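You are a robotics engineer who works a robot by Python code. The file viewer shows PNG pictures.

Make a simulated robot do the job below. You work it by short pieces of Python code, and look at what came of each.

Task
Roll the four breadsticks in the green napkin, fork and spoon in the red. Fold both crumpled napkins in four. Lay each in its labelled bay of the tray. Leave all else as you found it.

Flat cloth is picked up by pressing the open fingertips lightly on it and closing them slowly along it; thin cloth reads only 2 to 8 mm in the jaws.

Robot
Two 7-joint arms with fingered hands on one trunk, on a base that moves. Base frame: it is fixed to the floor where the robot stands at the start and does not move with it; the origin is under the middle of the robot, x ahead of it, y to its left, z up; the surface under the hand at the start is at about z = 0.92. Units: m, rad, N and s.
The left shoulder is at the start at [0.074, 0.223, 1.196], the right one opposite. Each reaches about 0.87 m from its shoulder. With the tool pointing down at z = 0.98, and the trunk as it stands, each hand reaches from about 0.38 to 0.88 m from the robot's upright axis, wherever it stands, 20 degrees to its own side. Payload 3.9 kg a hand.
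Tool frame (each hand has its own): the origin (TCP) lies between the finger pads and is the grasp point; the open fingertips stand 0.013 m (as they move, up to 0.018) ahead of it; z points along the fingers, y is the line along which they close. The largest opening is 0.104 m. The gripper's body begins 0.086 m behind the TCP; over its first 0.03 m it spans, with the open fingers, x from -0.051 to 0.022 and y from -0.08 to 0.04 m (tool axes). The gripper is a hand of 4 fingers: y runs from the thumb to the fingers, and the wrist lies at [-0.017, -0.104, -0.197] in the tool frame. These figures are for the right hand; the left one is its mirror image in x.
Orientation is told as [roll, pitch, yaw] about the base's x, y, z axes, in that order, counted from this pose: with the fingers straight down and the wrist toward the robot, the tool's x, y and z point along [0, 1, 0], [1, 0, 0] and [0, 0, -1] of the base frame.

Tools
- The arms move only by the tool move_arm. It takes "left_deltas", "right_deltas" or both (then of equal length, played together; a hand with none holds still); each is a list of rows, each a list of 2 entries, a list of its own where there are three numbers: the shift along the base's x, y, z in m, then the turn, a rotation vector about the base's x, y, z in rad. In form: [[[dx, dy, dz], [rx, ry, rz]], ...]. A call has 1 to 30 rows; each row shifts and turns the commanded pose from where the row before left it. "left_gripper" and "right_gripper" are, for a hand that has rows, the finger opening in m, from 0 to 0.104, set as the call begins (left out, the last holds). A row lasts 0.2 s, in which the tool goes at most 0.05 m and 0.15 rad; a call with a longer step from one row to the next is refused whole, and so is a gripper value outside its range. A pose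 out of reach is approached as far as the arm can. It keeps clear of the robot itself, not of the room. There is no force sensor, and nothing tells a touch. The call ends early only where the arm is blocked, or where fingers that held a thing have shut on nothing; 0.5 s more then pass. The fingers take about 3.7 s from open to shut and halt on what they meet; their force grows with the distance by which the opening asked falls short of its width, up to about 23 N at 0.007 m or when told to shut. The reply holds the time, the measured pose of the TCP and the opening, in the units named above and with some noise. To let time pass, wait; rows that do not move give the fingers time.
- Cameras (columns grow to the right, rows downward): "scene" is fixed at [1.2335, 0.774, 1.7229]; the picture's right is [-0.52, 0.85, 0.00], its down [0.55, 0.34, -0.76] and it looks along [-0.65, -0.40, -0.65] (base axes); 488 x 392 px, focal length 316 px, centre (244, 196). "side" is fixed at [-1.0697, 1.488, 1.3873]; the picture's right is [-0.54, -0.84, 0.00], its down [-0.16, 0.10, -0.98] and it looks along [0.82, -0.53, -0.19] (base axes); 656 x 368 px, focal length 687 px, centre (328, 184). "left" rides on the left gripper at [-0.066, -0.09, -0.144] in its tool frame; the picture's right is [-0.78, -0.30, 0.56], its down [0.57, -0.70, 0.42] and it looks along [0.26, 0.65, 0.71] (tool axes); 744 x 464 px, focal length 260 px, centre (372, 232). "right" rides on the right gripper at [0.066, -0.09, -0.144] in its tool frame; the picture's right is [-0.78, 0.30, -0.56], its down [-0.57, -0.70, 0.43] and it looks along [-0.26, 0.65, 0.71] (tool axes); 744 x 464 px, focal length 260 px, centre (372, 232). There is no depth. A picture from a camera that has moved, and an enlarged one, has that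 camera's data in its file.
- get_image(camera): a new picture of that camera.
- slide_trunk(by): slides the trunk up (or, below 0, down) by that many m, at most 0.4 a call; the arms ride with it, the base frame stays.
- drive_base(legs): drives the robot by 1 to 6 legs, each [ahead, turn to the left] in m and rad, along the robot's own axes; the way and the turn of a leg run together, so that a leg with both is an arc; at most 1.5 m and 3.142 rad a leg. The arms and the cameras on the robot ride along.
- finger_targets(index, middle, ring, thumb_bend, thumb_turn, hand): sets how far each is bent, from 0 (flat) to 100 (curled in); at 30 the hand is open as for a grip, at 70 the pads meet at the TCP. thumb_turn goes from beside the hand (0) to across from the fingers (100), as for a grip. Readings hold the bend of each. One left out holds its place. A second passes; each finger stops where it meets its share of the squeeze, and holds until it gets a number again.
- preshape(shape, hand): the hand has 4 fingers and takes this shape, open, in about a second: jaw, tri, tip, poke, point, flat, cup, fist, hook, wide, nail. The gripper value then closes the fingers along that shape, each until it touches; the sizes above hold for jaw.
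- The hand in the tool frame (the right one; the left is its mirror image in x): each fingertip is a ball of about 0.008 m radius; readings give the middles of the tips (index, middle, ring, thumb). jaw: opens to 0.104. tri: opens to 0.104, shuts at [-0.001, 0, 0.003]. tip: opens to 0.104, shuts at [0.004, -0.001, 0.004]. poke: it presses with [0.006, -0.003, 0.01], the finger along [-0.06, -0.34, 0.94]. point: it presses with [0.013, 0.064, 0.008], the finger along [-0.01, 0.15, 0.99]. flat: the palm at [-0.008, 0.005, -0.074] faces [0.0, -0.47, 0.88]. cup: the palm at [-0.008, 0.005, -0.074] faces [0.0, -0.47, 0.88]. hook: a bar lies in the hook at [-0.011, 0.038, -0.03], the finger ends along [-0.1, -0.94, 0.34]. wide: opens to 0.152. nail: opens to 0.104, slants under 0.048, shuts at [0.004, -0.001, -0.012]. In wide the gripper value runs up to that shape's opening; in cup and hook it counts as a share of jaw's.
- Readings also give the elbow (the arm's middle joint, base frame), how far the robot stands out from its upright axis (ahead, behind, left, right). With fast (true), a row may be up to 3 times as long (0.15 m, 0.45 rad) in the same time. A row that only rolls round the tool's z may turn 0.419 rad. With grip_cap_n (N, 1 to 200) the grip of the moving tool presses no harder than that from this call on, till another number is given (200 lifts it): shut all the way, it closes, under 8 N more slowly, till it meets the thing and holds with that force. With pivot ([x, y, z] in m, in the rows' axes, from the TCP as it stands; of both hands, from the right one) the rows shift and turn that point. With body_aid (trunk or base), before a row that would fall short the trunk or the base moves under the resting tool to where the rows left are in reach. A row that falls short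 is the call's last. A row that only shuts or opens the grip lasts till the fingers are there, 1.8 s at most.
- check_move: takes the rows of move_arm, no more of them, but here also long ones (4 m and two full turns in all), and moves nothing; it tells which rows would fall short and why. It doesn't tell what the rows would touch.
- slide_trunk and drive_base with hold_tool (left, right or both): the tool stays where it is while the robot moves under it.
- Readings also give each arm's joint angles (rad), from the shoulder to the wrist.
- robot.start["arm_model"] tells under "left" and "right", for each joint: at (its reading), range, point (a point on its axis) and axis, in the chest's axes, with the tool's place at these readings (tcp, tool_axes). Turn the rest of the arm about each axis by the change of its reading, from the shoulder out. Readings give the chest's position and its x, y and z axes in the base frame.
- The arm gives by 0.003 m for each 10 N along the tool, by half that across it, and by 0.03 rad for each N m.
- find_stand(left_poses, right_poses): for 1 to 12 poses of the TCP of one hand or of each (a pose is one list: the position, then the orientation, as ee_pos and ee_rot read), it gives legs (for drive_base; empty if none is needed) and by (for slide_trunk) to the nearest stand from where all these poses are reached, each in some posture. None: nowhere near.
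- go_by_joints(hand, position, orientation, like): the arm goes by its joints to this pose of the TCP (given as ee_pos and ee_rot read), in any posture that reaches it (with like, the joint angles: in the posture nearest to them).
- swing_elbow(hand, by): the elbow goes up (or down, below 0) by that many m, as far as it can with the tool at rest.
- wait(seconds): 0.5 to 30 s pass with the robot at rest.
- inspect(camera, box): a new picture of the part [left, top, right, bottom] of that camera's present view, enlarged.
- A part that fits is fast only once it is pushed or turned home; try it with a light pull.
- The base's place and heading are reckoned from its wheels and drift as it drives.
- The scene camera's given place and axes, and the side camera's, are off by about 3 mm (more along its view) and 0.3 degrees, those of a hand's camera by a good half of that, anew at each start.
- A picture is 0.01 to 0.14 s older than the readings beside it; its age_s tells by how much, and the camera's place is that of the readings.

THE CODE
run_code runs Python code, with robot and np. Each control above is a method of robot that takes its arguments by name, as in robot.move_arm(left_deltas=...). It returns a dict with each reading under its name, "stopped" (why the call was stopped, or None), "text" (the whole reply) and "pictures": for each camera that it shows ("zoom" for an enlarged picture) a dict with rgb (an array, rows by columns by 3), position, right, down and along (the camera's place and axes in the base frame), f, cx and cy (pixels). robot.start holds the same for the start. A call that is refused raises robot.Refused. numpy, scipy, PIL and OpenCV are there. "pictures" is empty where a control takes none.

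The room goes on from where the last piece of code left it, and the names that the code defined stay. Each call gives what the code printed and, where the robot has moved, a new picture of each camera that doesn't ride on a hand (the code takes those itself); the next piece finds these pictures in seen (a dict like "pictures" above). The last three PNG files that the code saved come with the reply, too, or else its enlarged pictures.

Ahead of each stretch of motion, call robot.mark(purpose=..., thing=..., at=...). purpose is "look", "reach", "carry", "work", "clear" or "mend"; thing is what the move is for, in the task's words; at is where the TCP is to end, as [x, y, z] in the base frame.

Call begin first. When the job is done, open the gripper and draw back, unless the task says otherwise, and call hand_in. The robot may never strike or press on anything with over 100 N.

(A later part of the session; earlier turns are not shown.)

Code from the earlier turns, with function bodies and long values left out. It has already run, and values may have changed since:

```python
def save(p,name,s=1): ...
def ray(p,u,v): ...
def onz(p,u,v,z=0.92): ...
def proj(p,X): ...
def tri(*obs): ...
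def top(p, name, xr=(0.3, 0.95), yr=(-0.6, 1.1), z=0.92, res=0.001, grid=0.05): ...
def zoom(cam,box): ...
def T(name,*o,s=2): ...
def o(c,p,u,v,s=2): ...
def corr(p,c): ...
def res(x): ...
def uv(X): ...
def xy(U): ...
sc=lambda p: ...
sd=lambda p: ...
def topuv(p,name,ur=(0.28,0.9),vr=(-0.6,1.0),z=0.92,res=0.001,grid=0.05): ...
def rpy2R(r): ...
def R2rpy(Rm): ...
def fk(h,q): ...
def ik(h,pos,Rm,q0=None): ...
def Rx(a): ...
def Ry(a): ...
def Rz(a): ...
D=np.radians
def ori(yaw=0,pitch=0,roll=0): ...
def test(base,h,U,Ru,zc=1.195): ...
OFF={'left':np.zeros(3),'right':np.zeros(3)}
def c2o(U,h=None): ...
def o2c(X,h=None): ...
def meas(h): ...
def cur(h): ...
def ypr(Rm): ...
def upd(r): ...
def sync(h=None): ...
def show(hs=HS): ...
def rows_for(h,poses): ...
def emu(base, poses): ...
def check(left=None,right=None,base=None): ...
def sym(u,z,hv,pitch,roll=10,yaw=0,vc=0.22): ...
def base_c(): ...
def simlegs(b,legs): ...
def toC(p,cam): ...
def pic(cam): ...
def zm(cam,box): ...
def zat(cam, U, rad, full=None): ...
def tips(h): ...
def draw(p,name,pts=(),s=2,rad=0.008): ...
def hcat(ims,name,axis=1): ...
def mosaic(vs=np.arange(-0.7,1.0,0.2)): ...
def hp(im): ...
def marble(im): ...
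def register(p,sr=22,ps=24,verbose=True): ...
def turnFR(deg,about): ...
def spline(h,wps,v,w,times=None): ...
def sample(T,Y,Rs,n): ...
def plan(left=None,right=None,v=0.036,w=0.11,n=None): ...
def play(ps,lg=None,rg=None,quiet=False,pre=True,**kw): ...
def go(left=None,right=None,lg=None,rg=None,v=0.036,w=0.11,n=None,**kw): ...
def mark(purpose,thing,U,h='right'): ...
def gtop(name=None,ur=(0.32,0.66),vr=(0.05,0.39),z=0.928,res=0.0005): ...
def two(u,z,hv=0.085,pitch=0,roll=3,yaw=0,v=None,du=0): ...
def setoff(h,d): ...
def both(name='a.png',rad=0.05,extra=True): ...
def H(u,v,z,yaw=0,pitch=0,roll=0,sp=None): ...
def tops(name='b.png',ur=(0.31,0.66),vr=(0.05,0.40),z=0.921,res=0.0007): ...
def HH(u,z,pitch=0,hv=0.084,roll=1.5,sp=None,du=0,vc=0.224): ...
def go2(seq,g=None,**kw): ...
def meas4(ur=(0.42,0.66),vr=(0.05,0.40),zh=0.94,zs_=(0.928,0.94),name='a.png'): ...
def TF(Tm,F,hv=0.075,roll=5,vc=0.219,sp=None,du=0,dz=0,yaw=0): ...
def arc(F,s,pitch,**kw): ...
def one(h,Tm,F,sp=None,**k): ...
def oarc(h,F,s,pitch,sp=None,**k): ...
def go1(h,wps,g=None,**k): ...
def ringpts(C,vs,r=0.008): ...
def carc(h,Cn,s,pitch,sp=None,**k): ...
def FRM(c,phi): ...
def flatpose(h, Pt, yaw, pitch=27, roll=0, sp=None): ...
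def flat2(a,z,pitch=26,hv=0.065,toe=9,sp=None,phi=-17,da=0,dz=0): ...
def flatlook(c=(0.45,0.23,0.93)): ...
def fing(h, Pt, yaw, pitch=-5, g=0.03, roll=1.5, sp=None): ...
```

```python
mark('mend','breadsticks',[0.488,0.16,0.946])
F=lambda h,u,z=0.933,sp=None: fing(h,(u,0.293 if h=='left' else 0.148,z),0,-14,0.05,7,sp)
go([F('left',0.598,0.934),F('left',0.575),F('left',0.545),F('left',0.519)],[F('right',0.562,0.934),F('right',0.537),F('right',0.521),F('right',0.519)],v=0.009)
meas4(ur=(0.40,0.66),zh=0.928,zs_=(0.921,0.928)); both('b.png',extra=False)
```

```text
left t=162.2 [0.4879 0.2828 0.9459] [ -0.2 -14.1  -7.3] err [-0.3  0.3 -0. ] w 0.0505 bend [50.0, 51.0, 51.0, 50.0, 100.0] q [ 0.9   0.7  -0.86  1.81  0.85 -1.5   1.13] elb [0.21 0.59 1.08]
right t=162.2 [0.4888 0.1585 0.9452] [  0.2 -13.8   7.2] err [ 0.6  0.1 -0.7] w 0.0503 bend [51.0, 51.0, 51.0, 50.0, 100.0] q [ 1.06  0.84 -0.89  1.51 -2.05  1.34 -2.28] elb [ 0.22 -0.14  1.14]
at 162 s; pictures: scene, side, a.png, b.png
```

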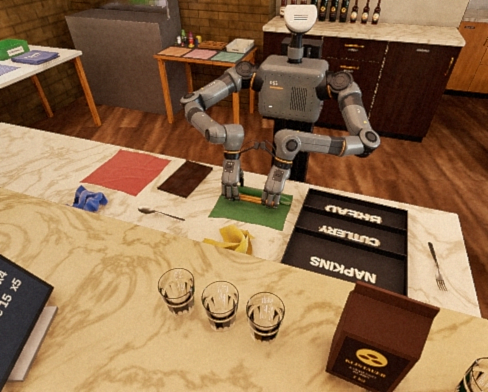

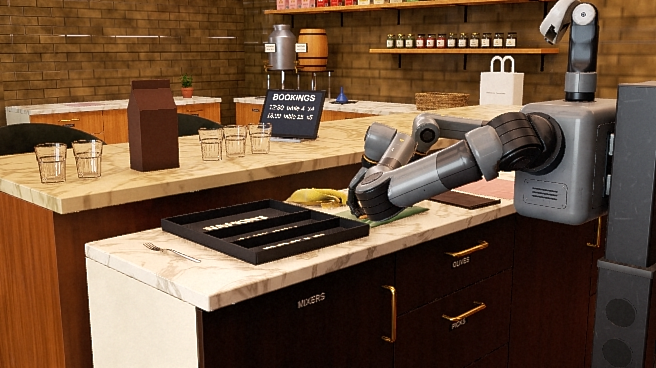

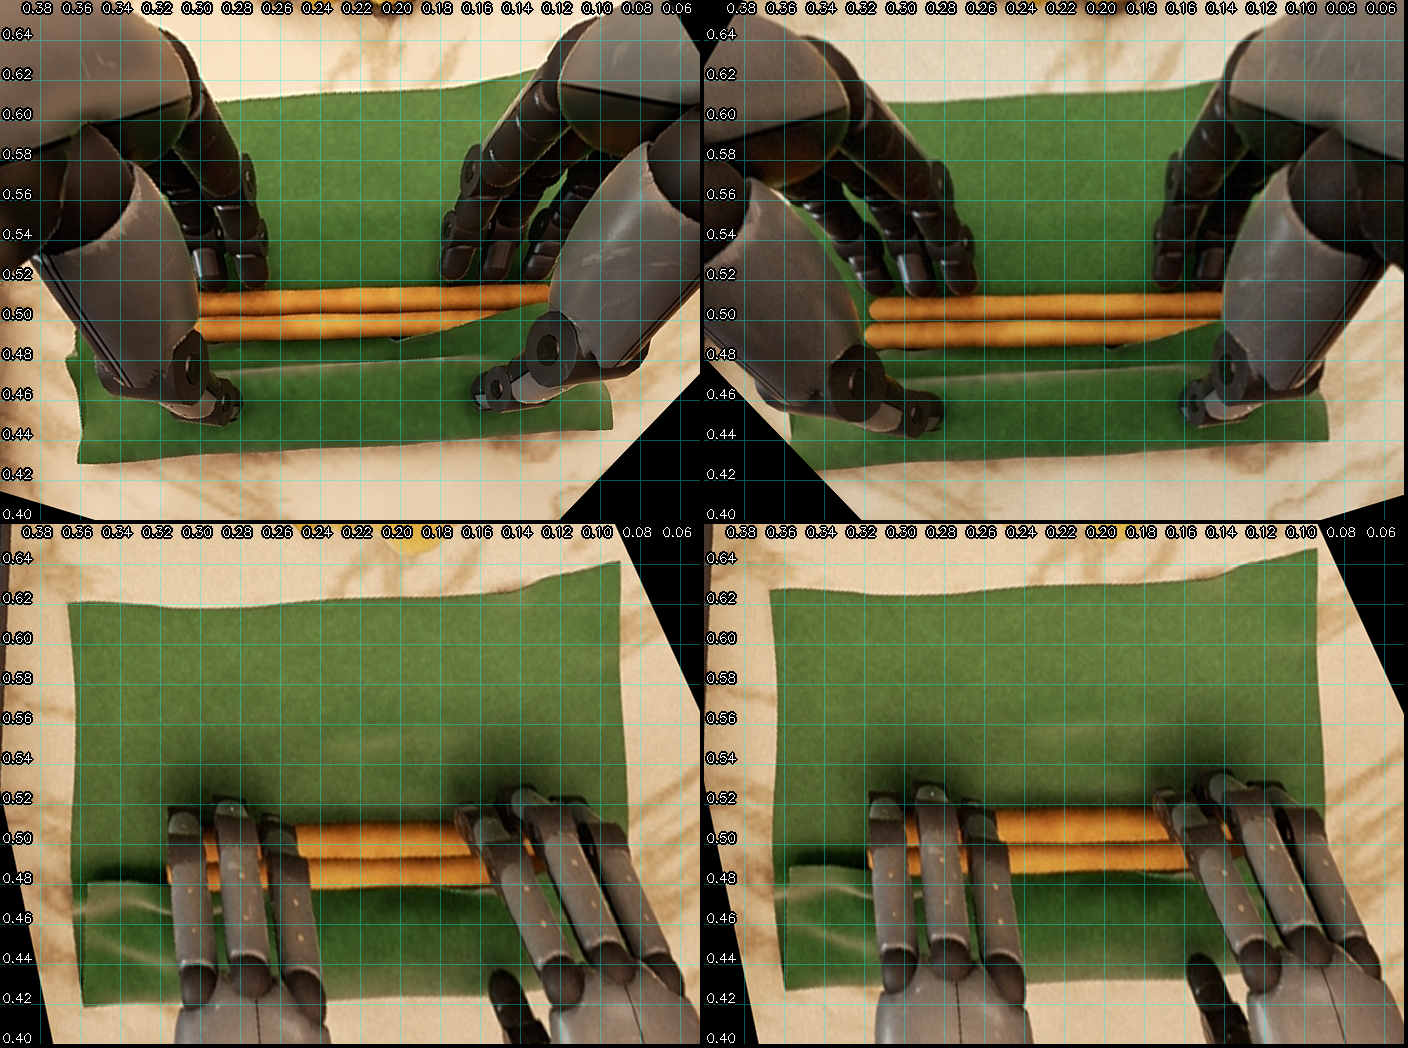

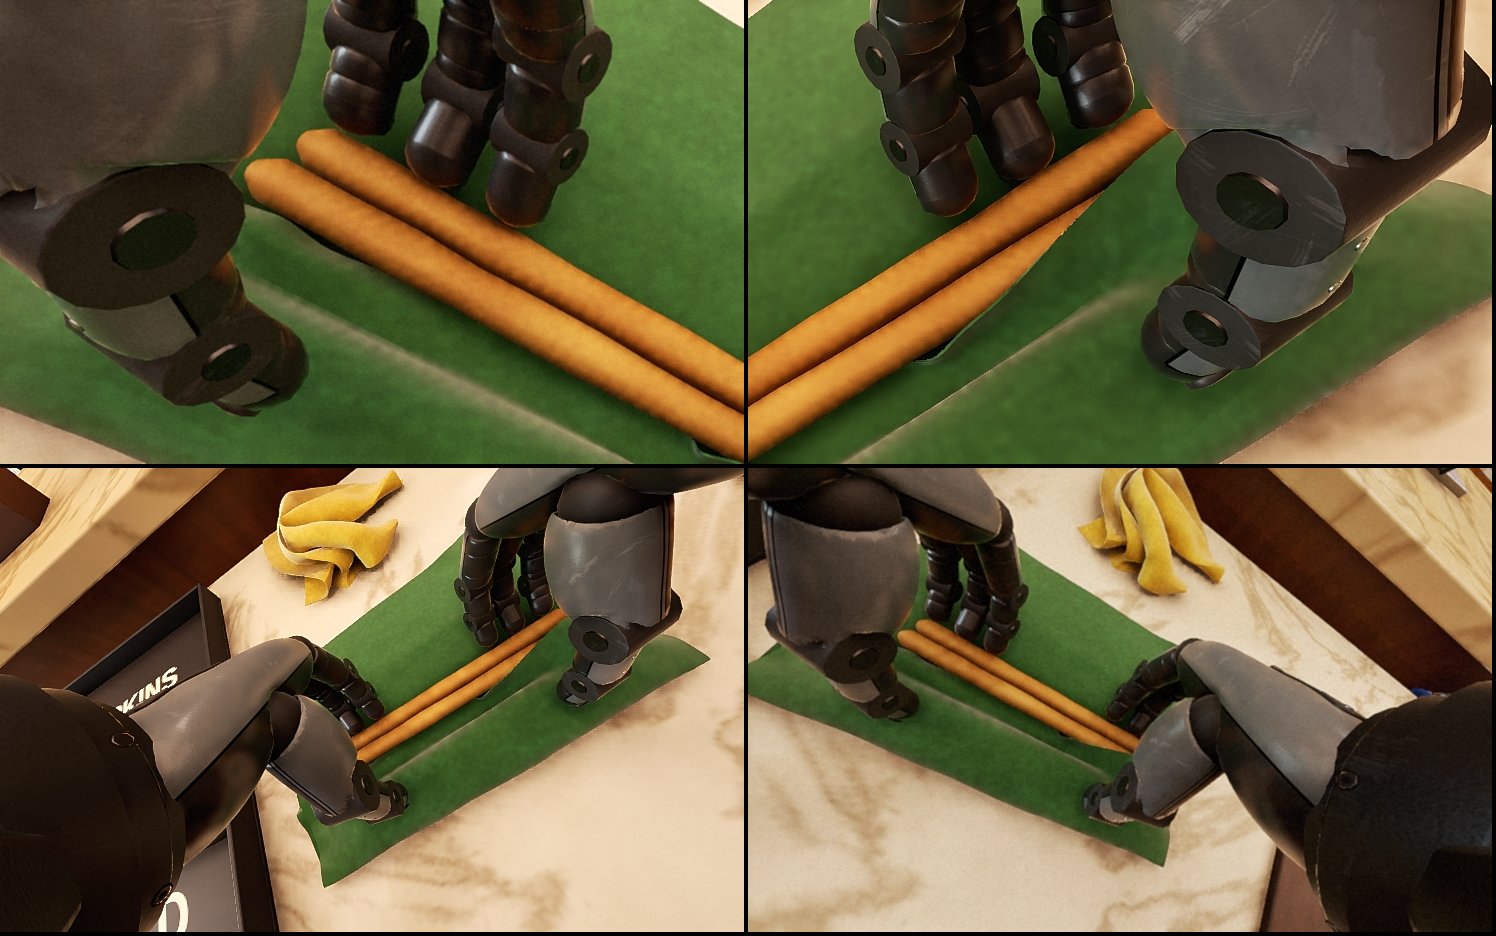

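```python
setoff('left',[0,0,0.002])
kw=dict(du=-0.0025,yaw=2,hv=0.066,roll=8,vc=0.222)
a,_=TF((0.452,0.962),(0.516,0.948),**kw); b,_=TF((0.421,0.953),(0.484,0.950),**kw); c,g=TF((0.419,0.9315),(0.481,0.9320),sp=0.006,**kw)
mark('reach','green napkin with the breadsticks',c[1][0])
go2([a,b,c],g=g,v=0.012)
d,_=TF((0.437,0.9315),(0.477,0.9320),**kw)
go2([d],g=0.012,n=6,grip_cap_n=8)
print(tips('left'),tips('right'))
both()
```

```text
left t=164.2 [0.4461 0.2876 0.9348] [ 2.1  1.8 -8.2] err [-1.3 -0.4  0.1] w 0.0456 bend [53.0, 53.0, 52.0, 52.0, 100.0] q [ 0.69  0.81 -0.93  2.13  0.44 -1.4   1.33] elb [0.16 0.63 1.05]
right t=164.2 [0.4511 0.1567 0.9352] [2.  2.2 8.2] err [-1.3  0.7  0.5] w 0.0452 bend [53.0, 53.0, 53.0, 52.0, 100.0] q [ 0.93  1.01 -0.9   1.91 -2.32  1.18 -2.04] elb [ 0.18 -0.19  1.13]
left t=166.0 [0.4538 0.2881 0.9403] [ 2.   3.3 -8.1] err [-0.6  0.1  5.6] w 0.0158 bend [68.0, 64.0, 65.0, 64.0, 100.0] q [ 0.7   0.81 -0.92  2.11  0.42 -1.39  1.32] elb [0.16 0.62 1.05]
right t=166.0 [0.4598 0.1563 0.9382] [2.2 3.3 7.8] err [0.5 0.3 3.5] w 0.0215 bend [65.0, 63.0, 62.0, 61.0, 100.0] q [ 0.94  1.   -0.9   1.89 -2.33  1.17 -2.05] elb [ 0.18 -0.19  1.13]
[[0.4659 0.2807 0.9397]
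 [0.4693 0.2995 0.936 ]
 [0.4671 0.3189 0.9366]
 [0.4373 0.2869 0.9374]] [[0.474  0.1655 0.9371]
 [0.4786 0.1466 0.9343]
 [0.4781 0.1266 0.9342]
 [0.4422 0.1556 0.9351]]
at 167 s; pictures: scene, side, a.png, b.png
```

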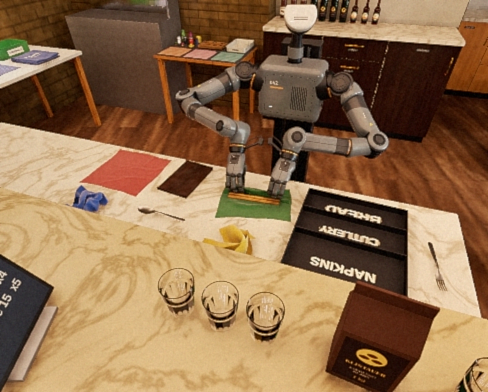

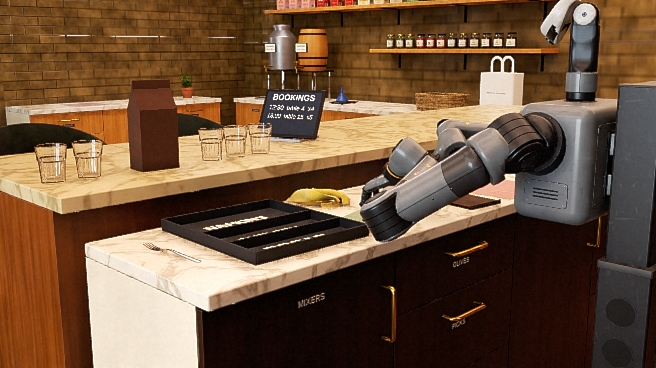

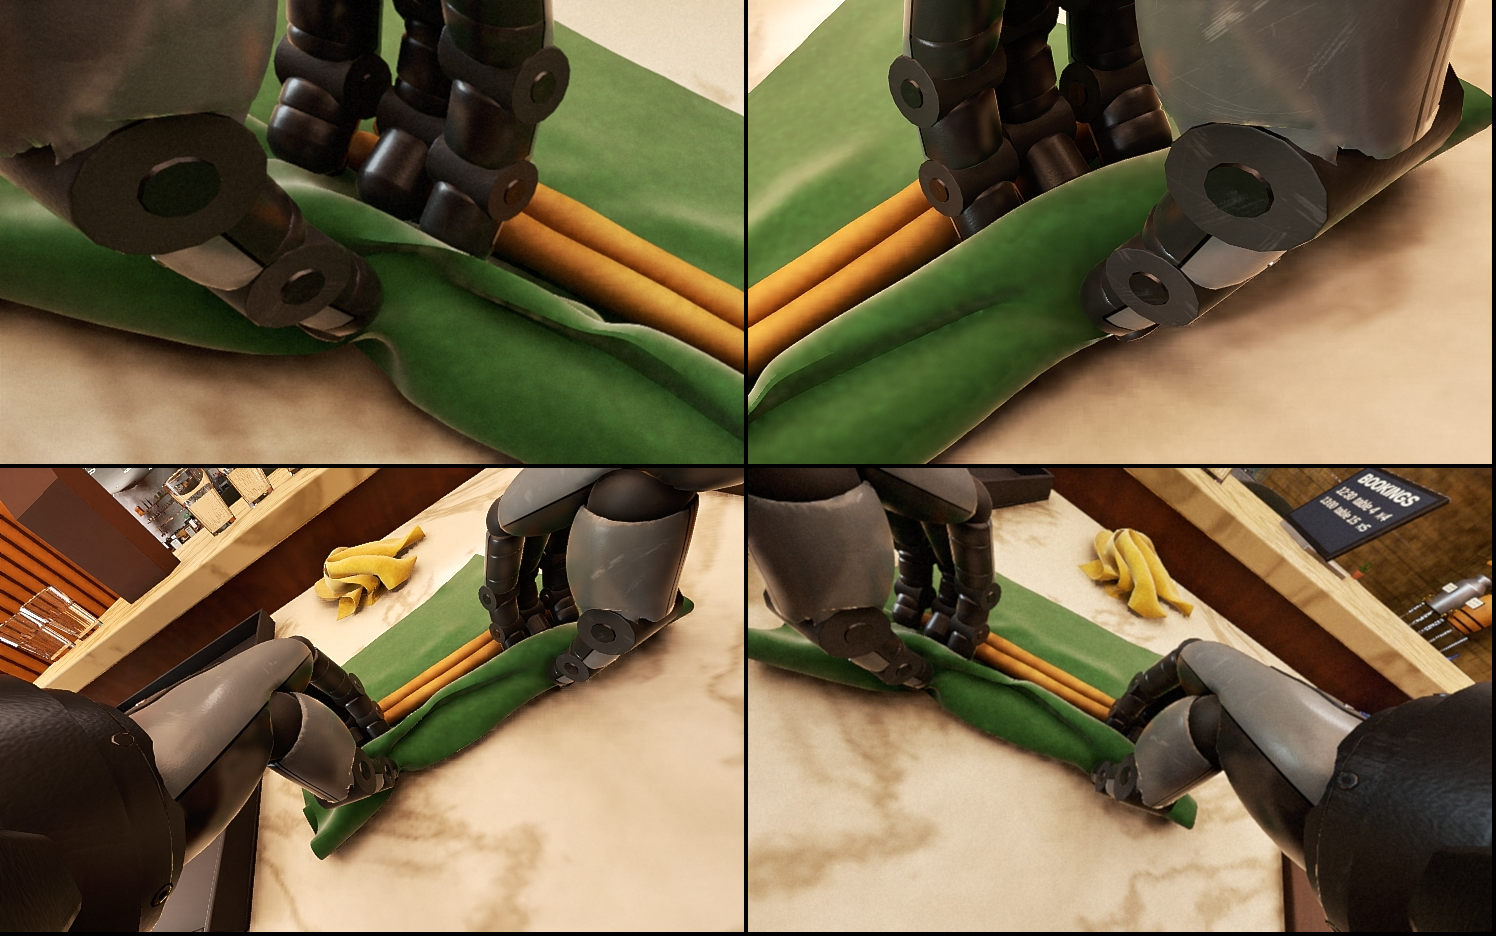

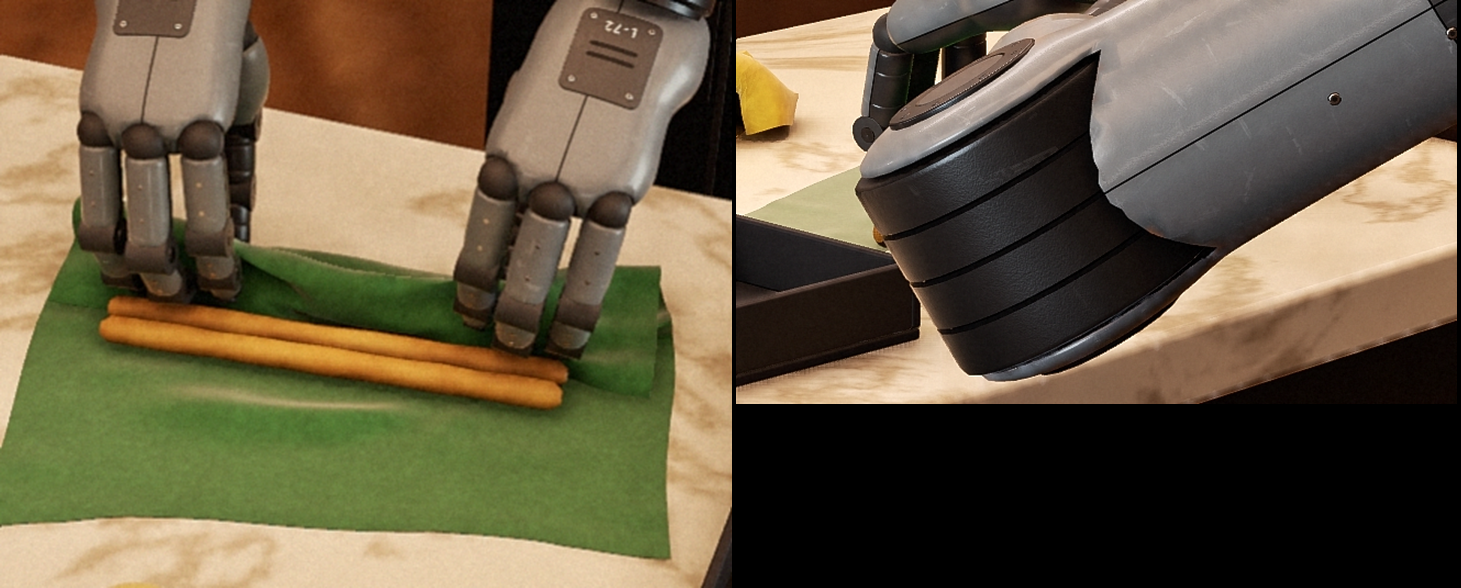

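```python
a,_=TF((0.440,0.945),(0.476,0.945),**kw); b,_=TF((0.446,0.963),(0.482,0.961),**kw)
mark('work','green napkin with the breadsticks',b[1][0])
go2([a,b],g=0.0,v=0.007,grip_cap_n=10)
print(tips('left'),tips('right'))
both()
```

```text
left t=168.7 [0.4609 0.288  0.9656] [ 2.  -0.6 -8.1] err [-0.6 -0.   0.6] w 0.0097 bend [71.0, 69.0, 67.0, 66.0, 100.0] q [ 0.78  0.81 -0.88  2.09  0.58 -1.46  1.29] elb [0.18 0.62 1.07]
right t=168.7 [0.4666 0.1562 0.965 ] [ 2.1 -0.6  8.2] err [0.1 0.2 0. ] w 0.0093 bend [68.0, 67.0, 66.0, 65.0, 100.0] q [ 1.    0.99 -0.87  1.82 -2.2   1.23 -2.12] elb [ 0.19 -0.18  1.15]
[[0.4668 0.2805 0.9649]
 [0.471  0.299  0.9623]
 [0.471  0.3192 0.9614]
 [0.4558 0.2872 0.9655]] [[0.4767 0.1655 0.9627]
 [0.4795 0.1463 0.9587]
 [0.4805 0.1263 0.9604]
 [0.4548 0.1561 0.9635]]
at 170 s; pictures: scene, side, a.png, b.png
```

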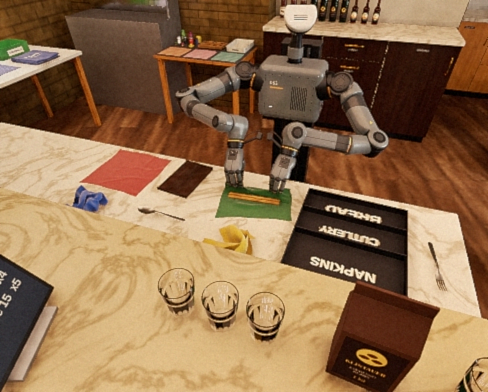

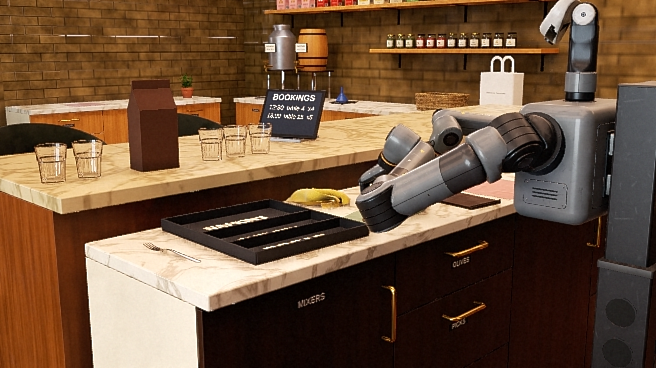

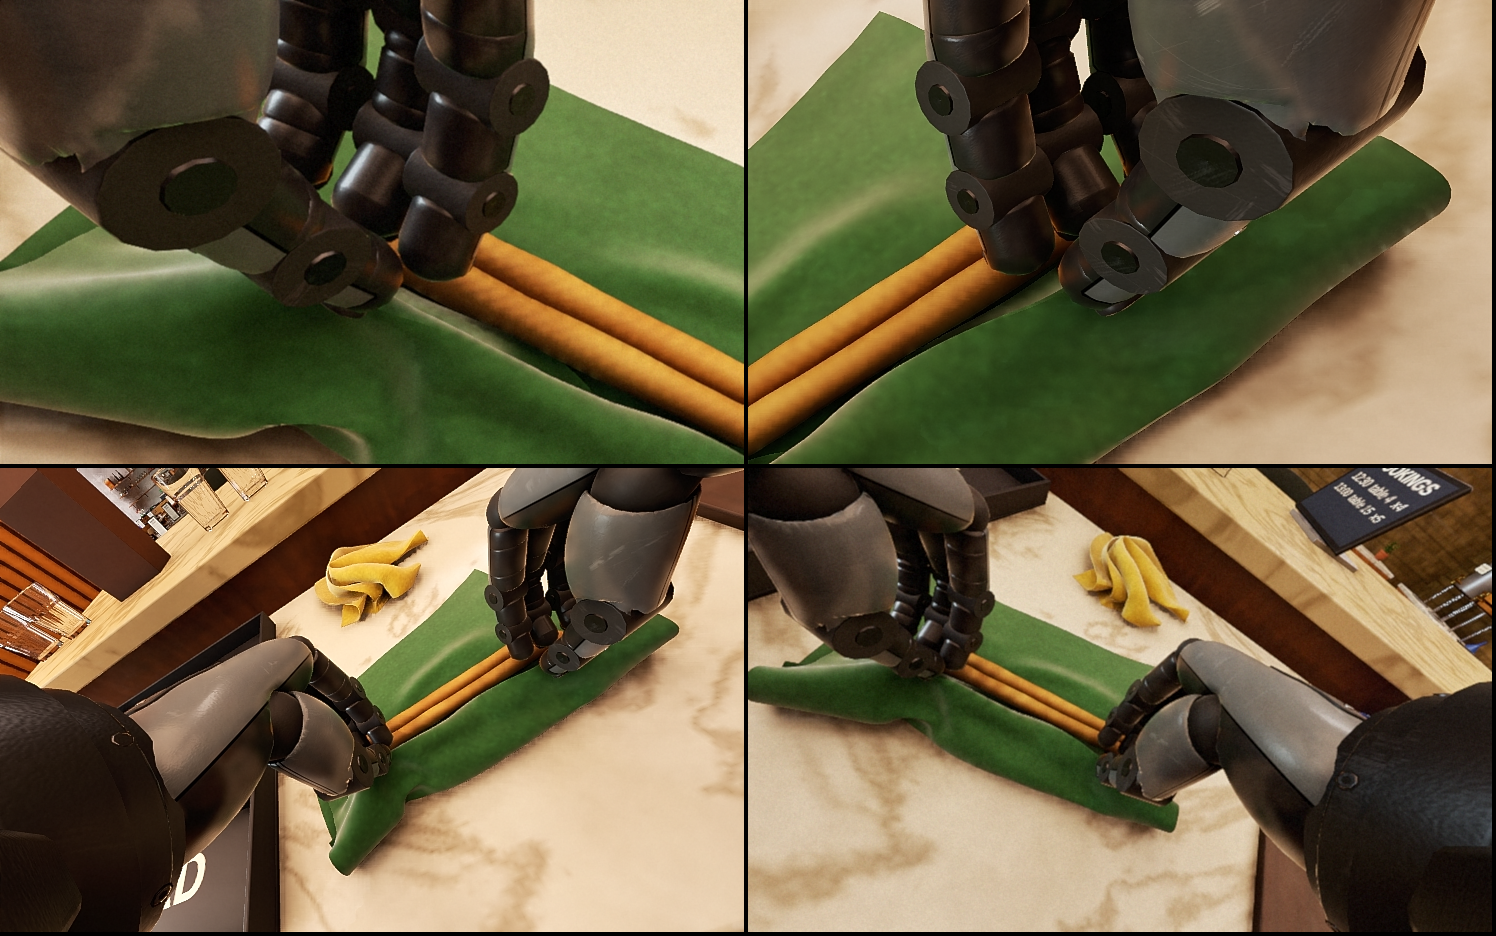

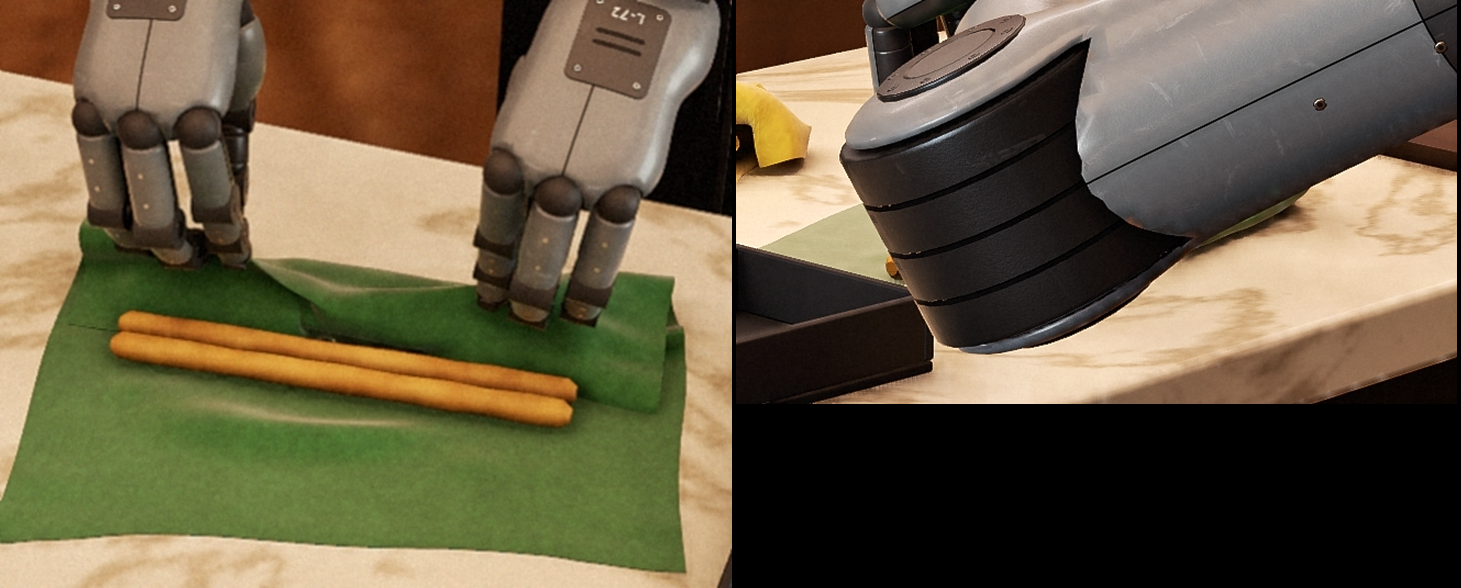

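```python
meas4(ur=(0.38,0.64),zh=0.933,zs_=(0.921,0.933))
l,r_=pic('left'),pic('right')
hcat([draw(zat('right',(0.445,0.25,0.93),0.065,r_),None,[],1),draw(zat('left',(0.445,0.2,0.93),0.065,l),None,[],1)],'b.png')
show()
```

```text
left t=168.7 [0.4609 0.288  0.9656] [ 2.  -0.6 -8.1] err [-0.6 -0.   0.6] w 0.0097 bend [71.0, 69.0, 67.0, 66.0, 100.0] q [ 0.78  0.81 -0.88  2.09  0.58 -1.46  1.29] elb [0.18 0.62 1.07]
right t=168.7 [0.4666 0.1562 0.965 ] [ 2.1 -0.6  8.2] err [0.1 0.2 0. ] w 0.0093 bend [68.0, 67.0, 66.0, 65.0, 100.0] q [ 1.    0.99 -0.87  1.82 -2.2   1.23 -2.12] elb [ 0.19 -0.18  1.15]
at 173 s; pictures: a.png, b.png
```

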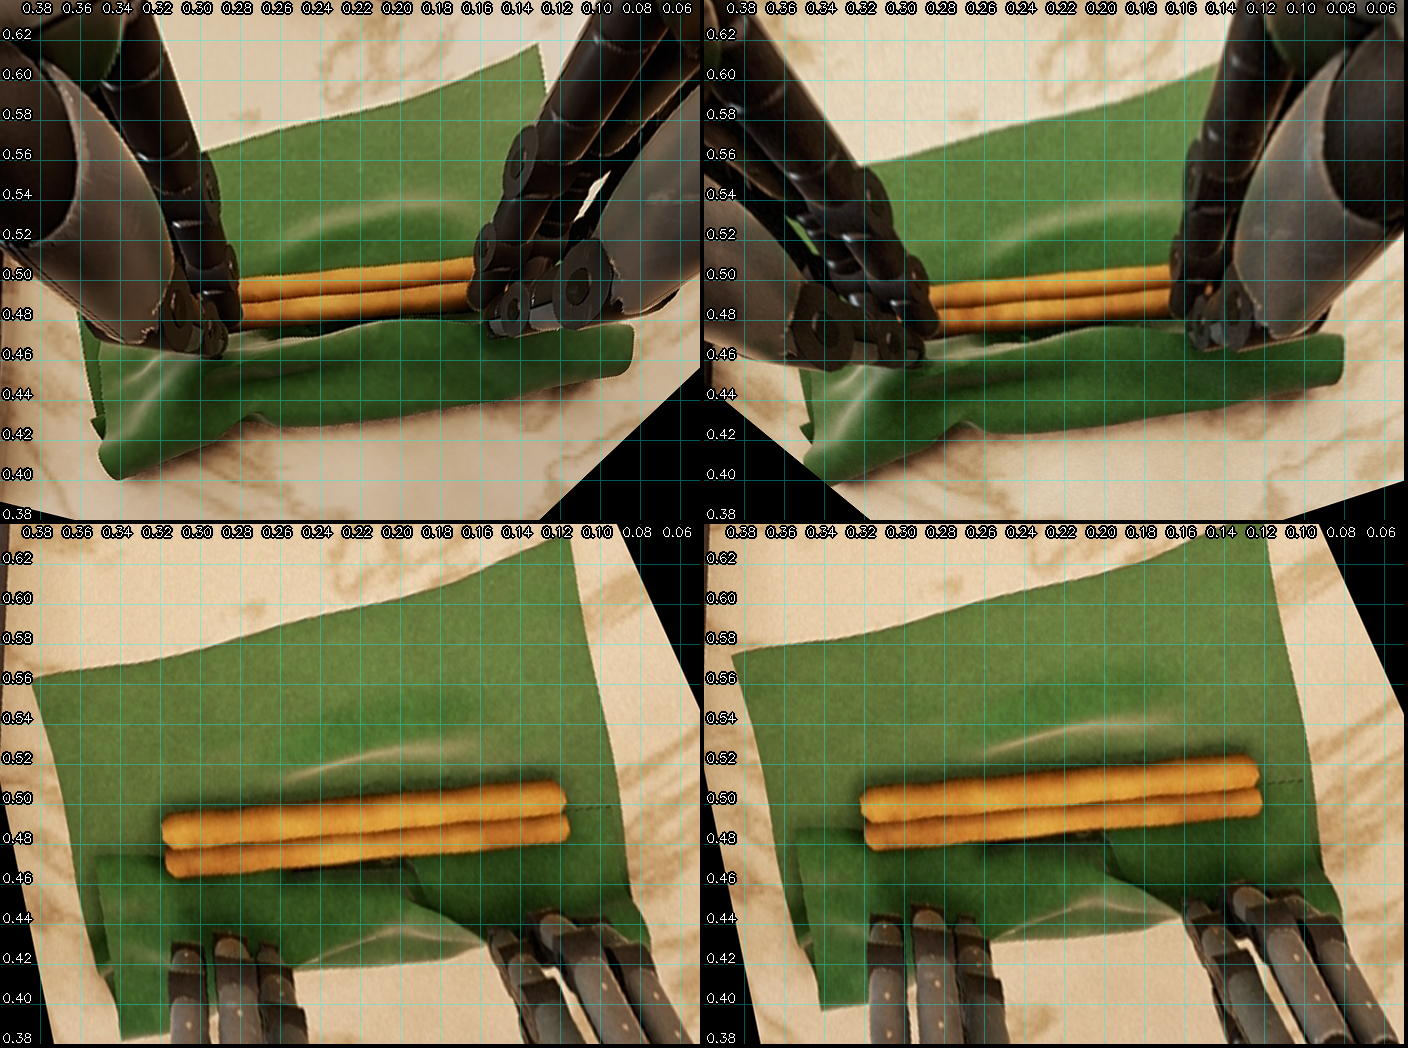

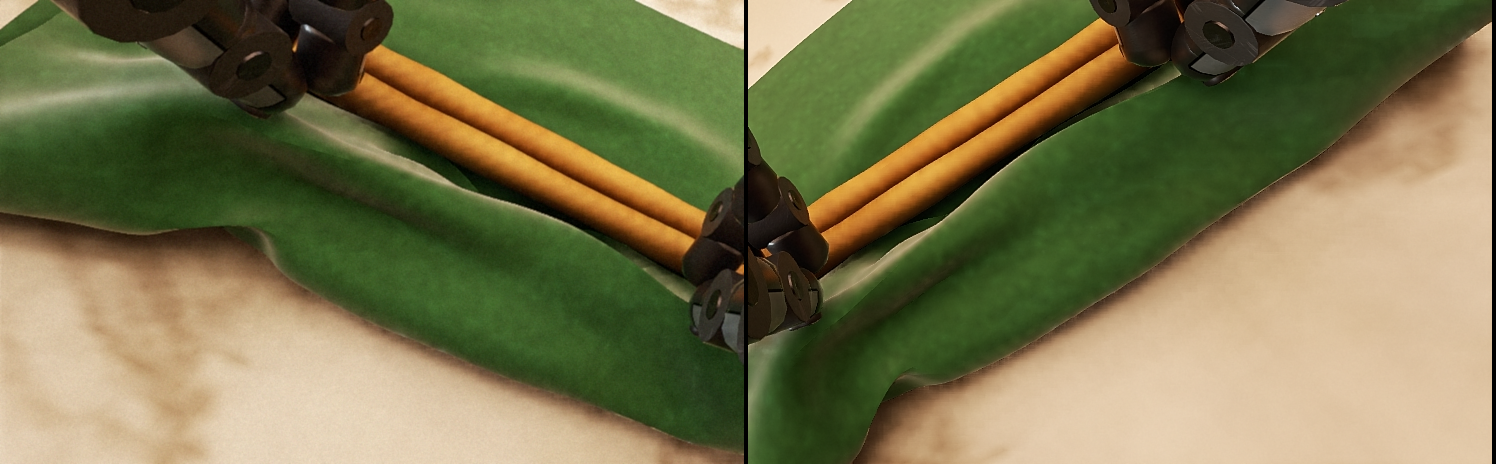

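```python
def pinchpose(h,Tm,yaw,s,z,pitch=0.8,roll=1.5,sp=None):
    # thumb-tip centre at Tm (u,v); tips s apart along yaw; z is the TCP's height
    sg=1 if h=='right' else -1
    d=np.array([np.cos(D(yaw)),np.sin(D(yaw))]); c=np.array(Tm)+d*s/2
    return H(c[0],c[1],z,yaw,pitch,sg*roll,sp)
setoff('left',[0,0,-0.002])
TL,TR=(0.517,0.305),(0.533,0.135); sl,sr=0.050,0.080
e_=pinchpose('right',TR,14,sr,0.931)
mark('mend','green napkin',e_[0])
go([pinchpose('left',TL,12,sl,0.962),pinchpose('left',TL,14,sl,0.9312,sp=0.007)],[pinchpose('right',TR,12,sr,0.962),pinchpose('right',TR,14,sr,0.9312,sp=0.007)],lg=sl-0.0165,rg=sr-0.0165,n=11,grip_cap_n=20)
print(tips('left'),tips('right'))
both()
```

```text
left t=175.8 [0.5398 0.3115 0.9329] [14.   0.7 -1.3] err [-1.5  0.4  1.7] w 0.0325 bend [57.0, 57.0, 58.0, 58.0, 100.0] q [ 0.92  0.67 -0.98  1.73  0.49 -1.48  1.35] elb [0.21 0.58 1.08]
right t=175.8 [0.5719 0.1443 0.9335] [14.2  0.9  1.3] err [ 0.1 -0.4  2.3] w 0.0617 bend [45.0, 46.0, 46.0, 47.0, 100.0] q [ 1.08  0.8  -0.93  1.33 -2.13  1.03 -2.64] elb [ 0.23 -0.13  1.14]
[[0.5659 0.3089 0.9299]
 [0.5603 0.3275 0.9287]
 [0.5559 0.3483 0.9329]
 [0.5147 0.305  0.9288]] [[0.6079 0.1633 0.9308]
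 [0.6128 0.143  0.9295]
 [0.6191 0.1225 0.9333]
 [0.5315 0.1343 0.9296]]
at 176 s; pictures: scene, side, a.png, b.png
```

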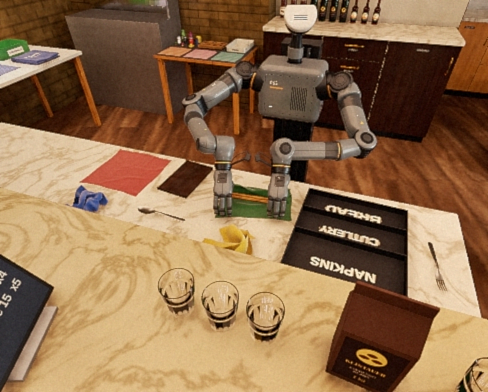

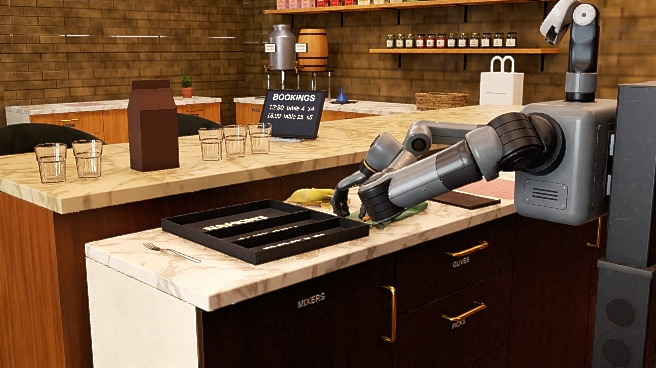

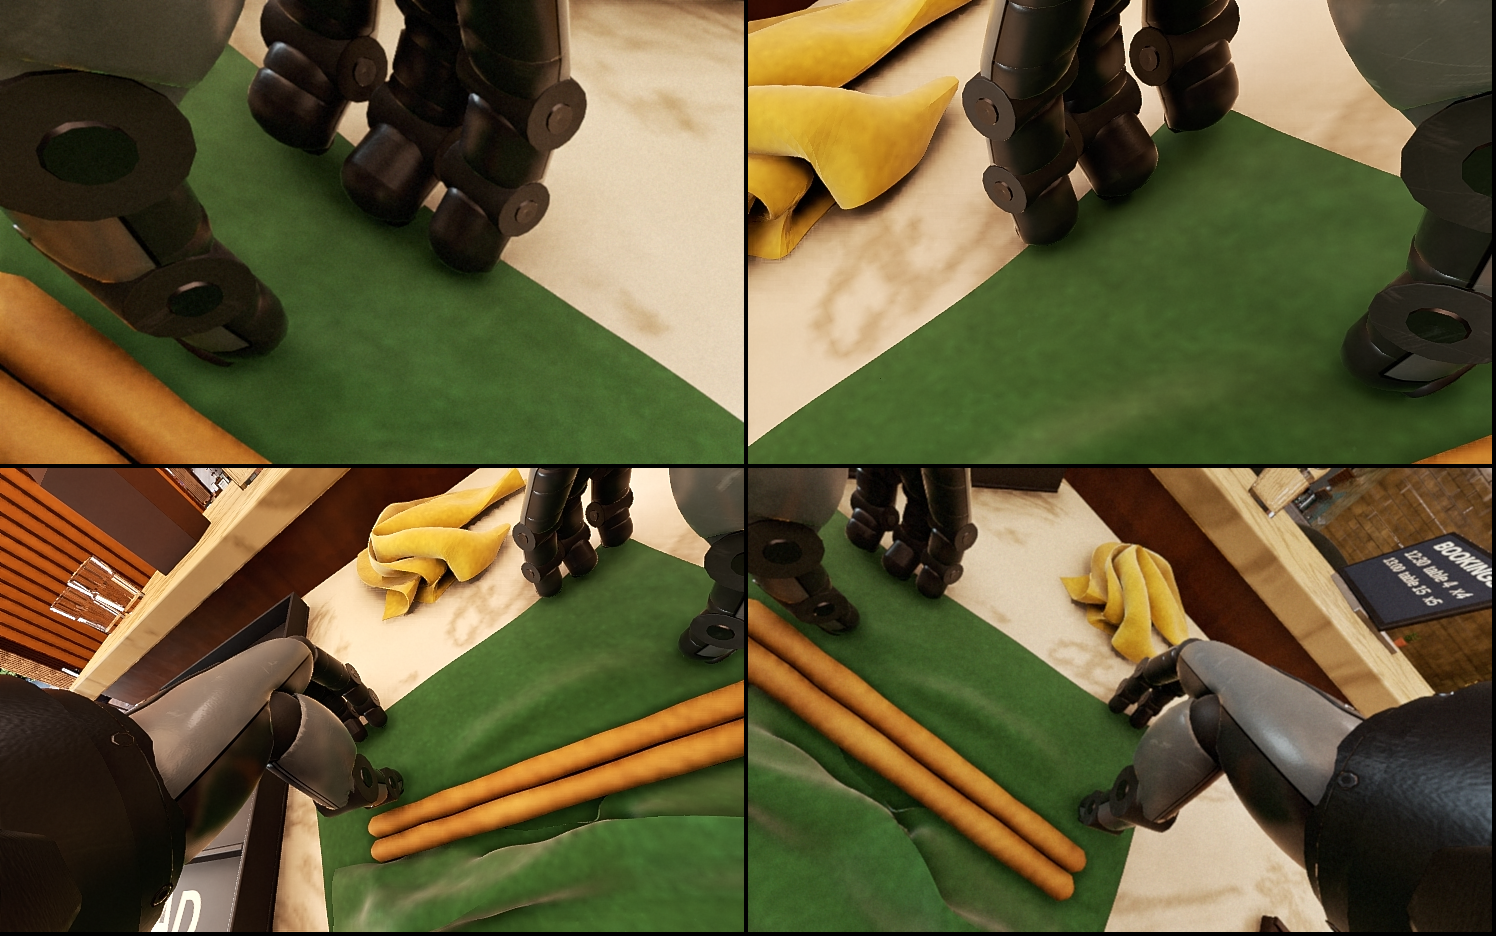

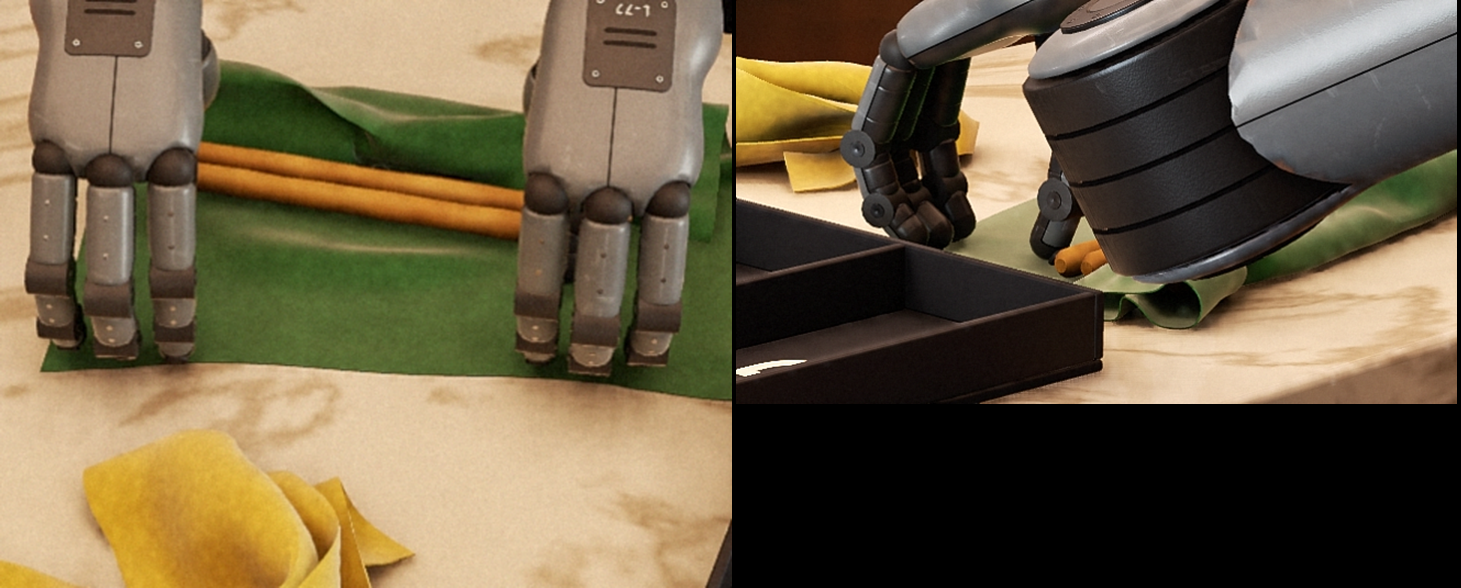

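```python
import inspect as _insp
show()
print(OFF)
both()
```

```text
left t=175.8 [0.5398 0.3115 0.9329] [14.   0.7 -1.3] err [-1.5  0.4  1.7] w 0.0325 bend [57.0, 57.0, 58.0, 58.0, 100.0] q [ 0.92  0.67 -0.98  1.73  0.49 -1.48  1.35] elb [0.21 0.58 1.08]
right t=175.8 [0.5719 0.1443 0.9335] [14.2  0.9  1.3] err [ 0.1 -0.4  2.3] w 0.0617 bend [45.0, 46.0, 46.0, 47.0, 100.0] q [ 1.08  0.8  -0.93  1.33 -2.13  1.03 -2.64] elb [ 0.23 -0.13  1.14]
{'left': array([-0.002, -0.006, -0.002]), 'right': array([-0.002, -0.006, -0.003])}
at 176 s; pictures: a.png, b.png
```

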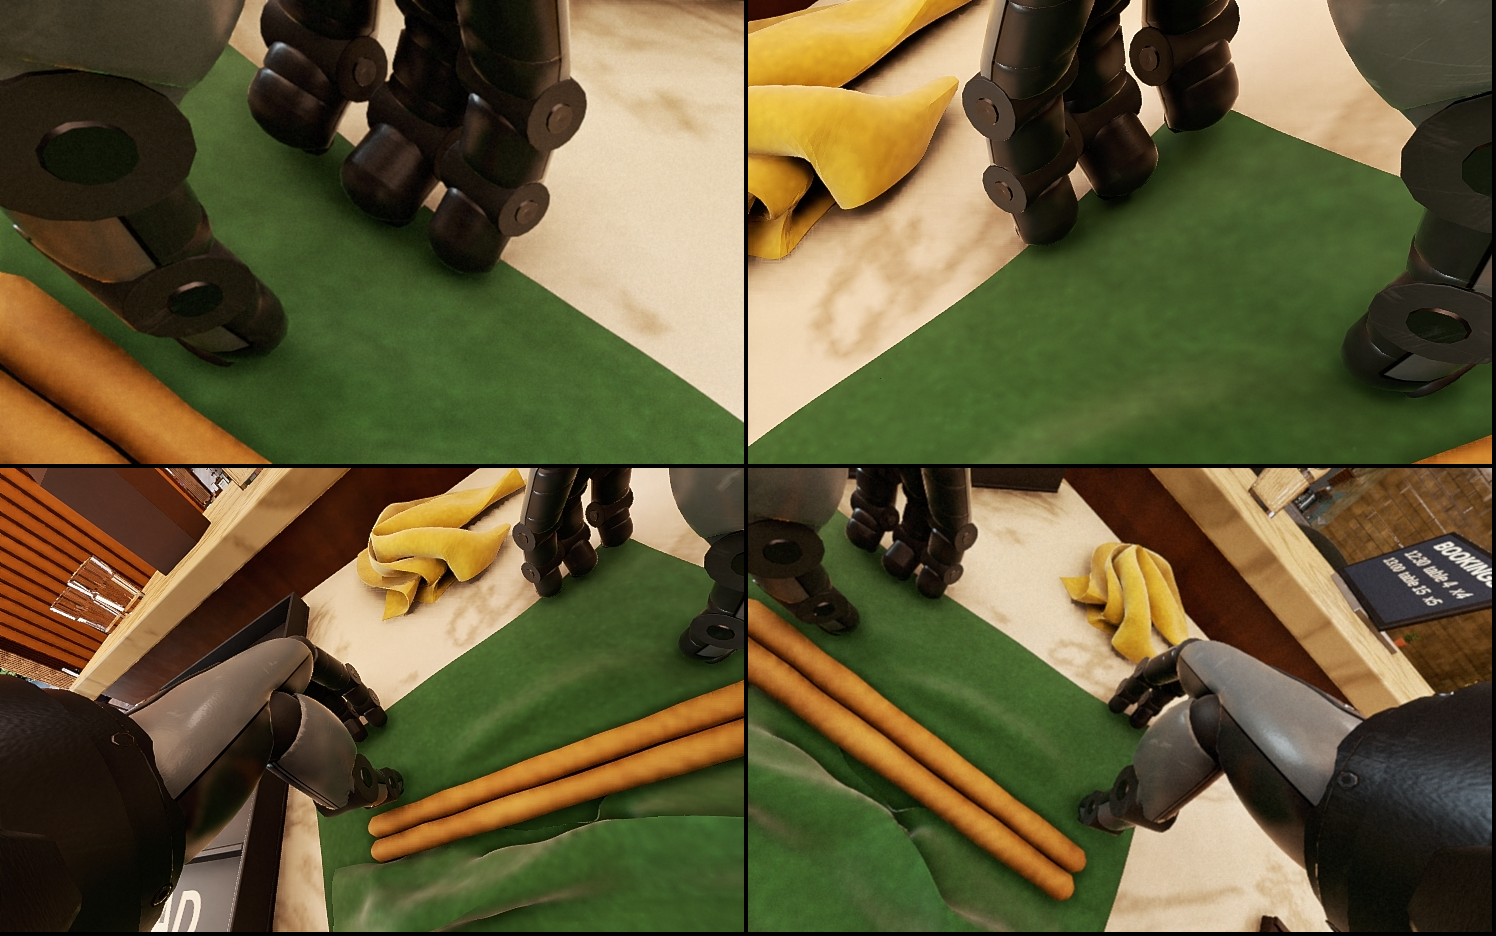

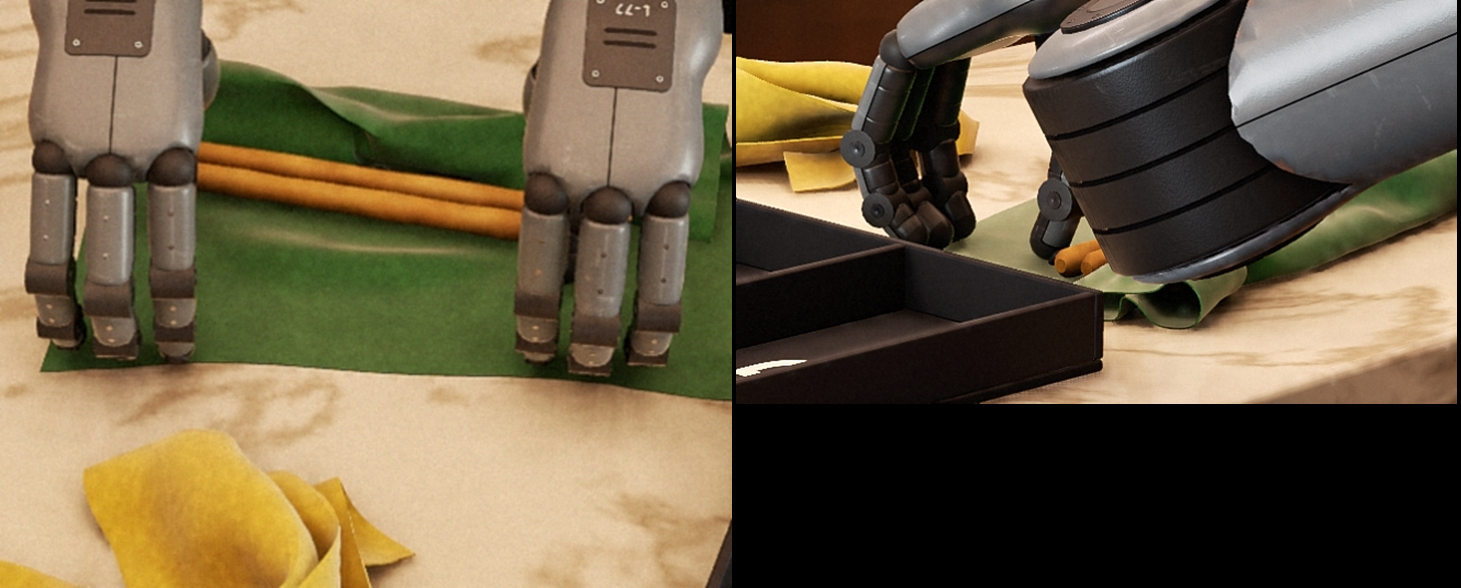

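```python
TL=(0.517,0.305);TR=(0.533,0.135)
mark('reach','green napkin',(0.545,0.138,0.931),'right')
go([pinchpose('left',TL,14,0.031,0.9312)],[pinchpose('right',TR,14,0.042,0.9312)],lg=0.0145,rg=0.0255,n=5)
both()
```

```text
left t=177.3 [0.5315 0.3089 0.9325] [14.   0.8 -1.3] err [-0.5  0.2  1.3] w 0.0137 bend [65.0, 65.0, 64.0, 65.0, 100.0] q [ 0.9   0.67 -0.98  1.76  0.48 -1.5   1.36] elb [0.21 0.58 1.07]
right t=177.3 [0.5534 0.1401 0.9316] [14.2  0.7  1.3] err [-0.   0.1  0.4] w 0.0213 bend [71.0, 66.0, 65.0, 63.0, 100.0] q [ 1.05  0.85 -0.93  1.42 -2.14  1.04 -2.6 ] elb [ 0.22 -0.15  1.14]
at 178 s; pictures: scene, side, a.png, b.png
```

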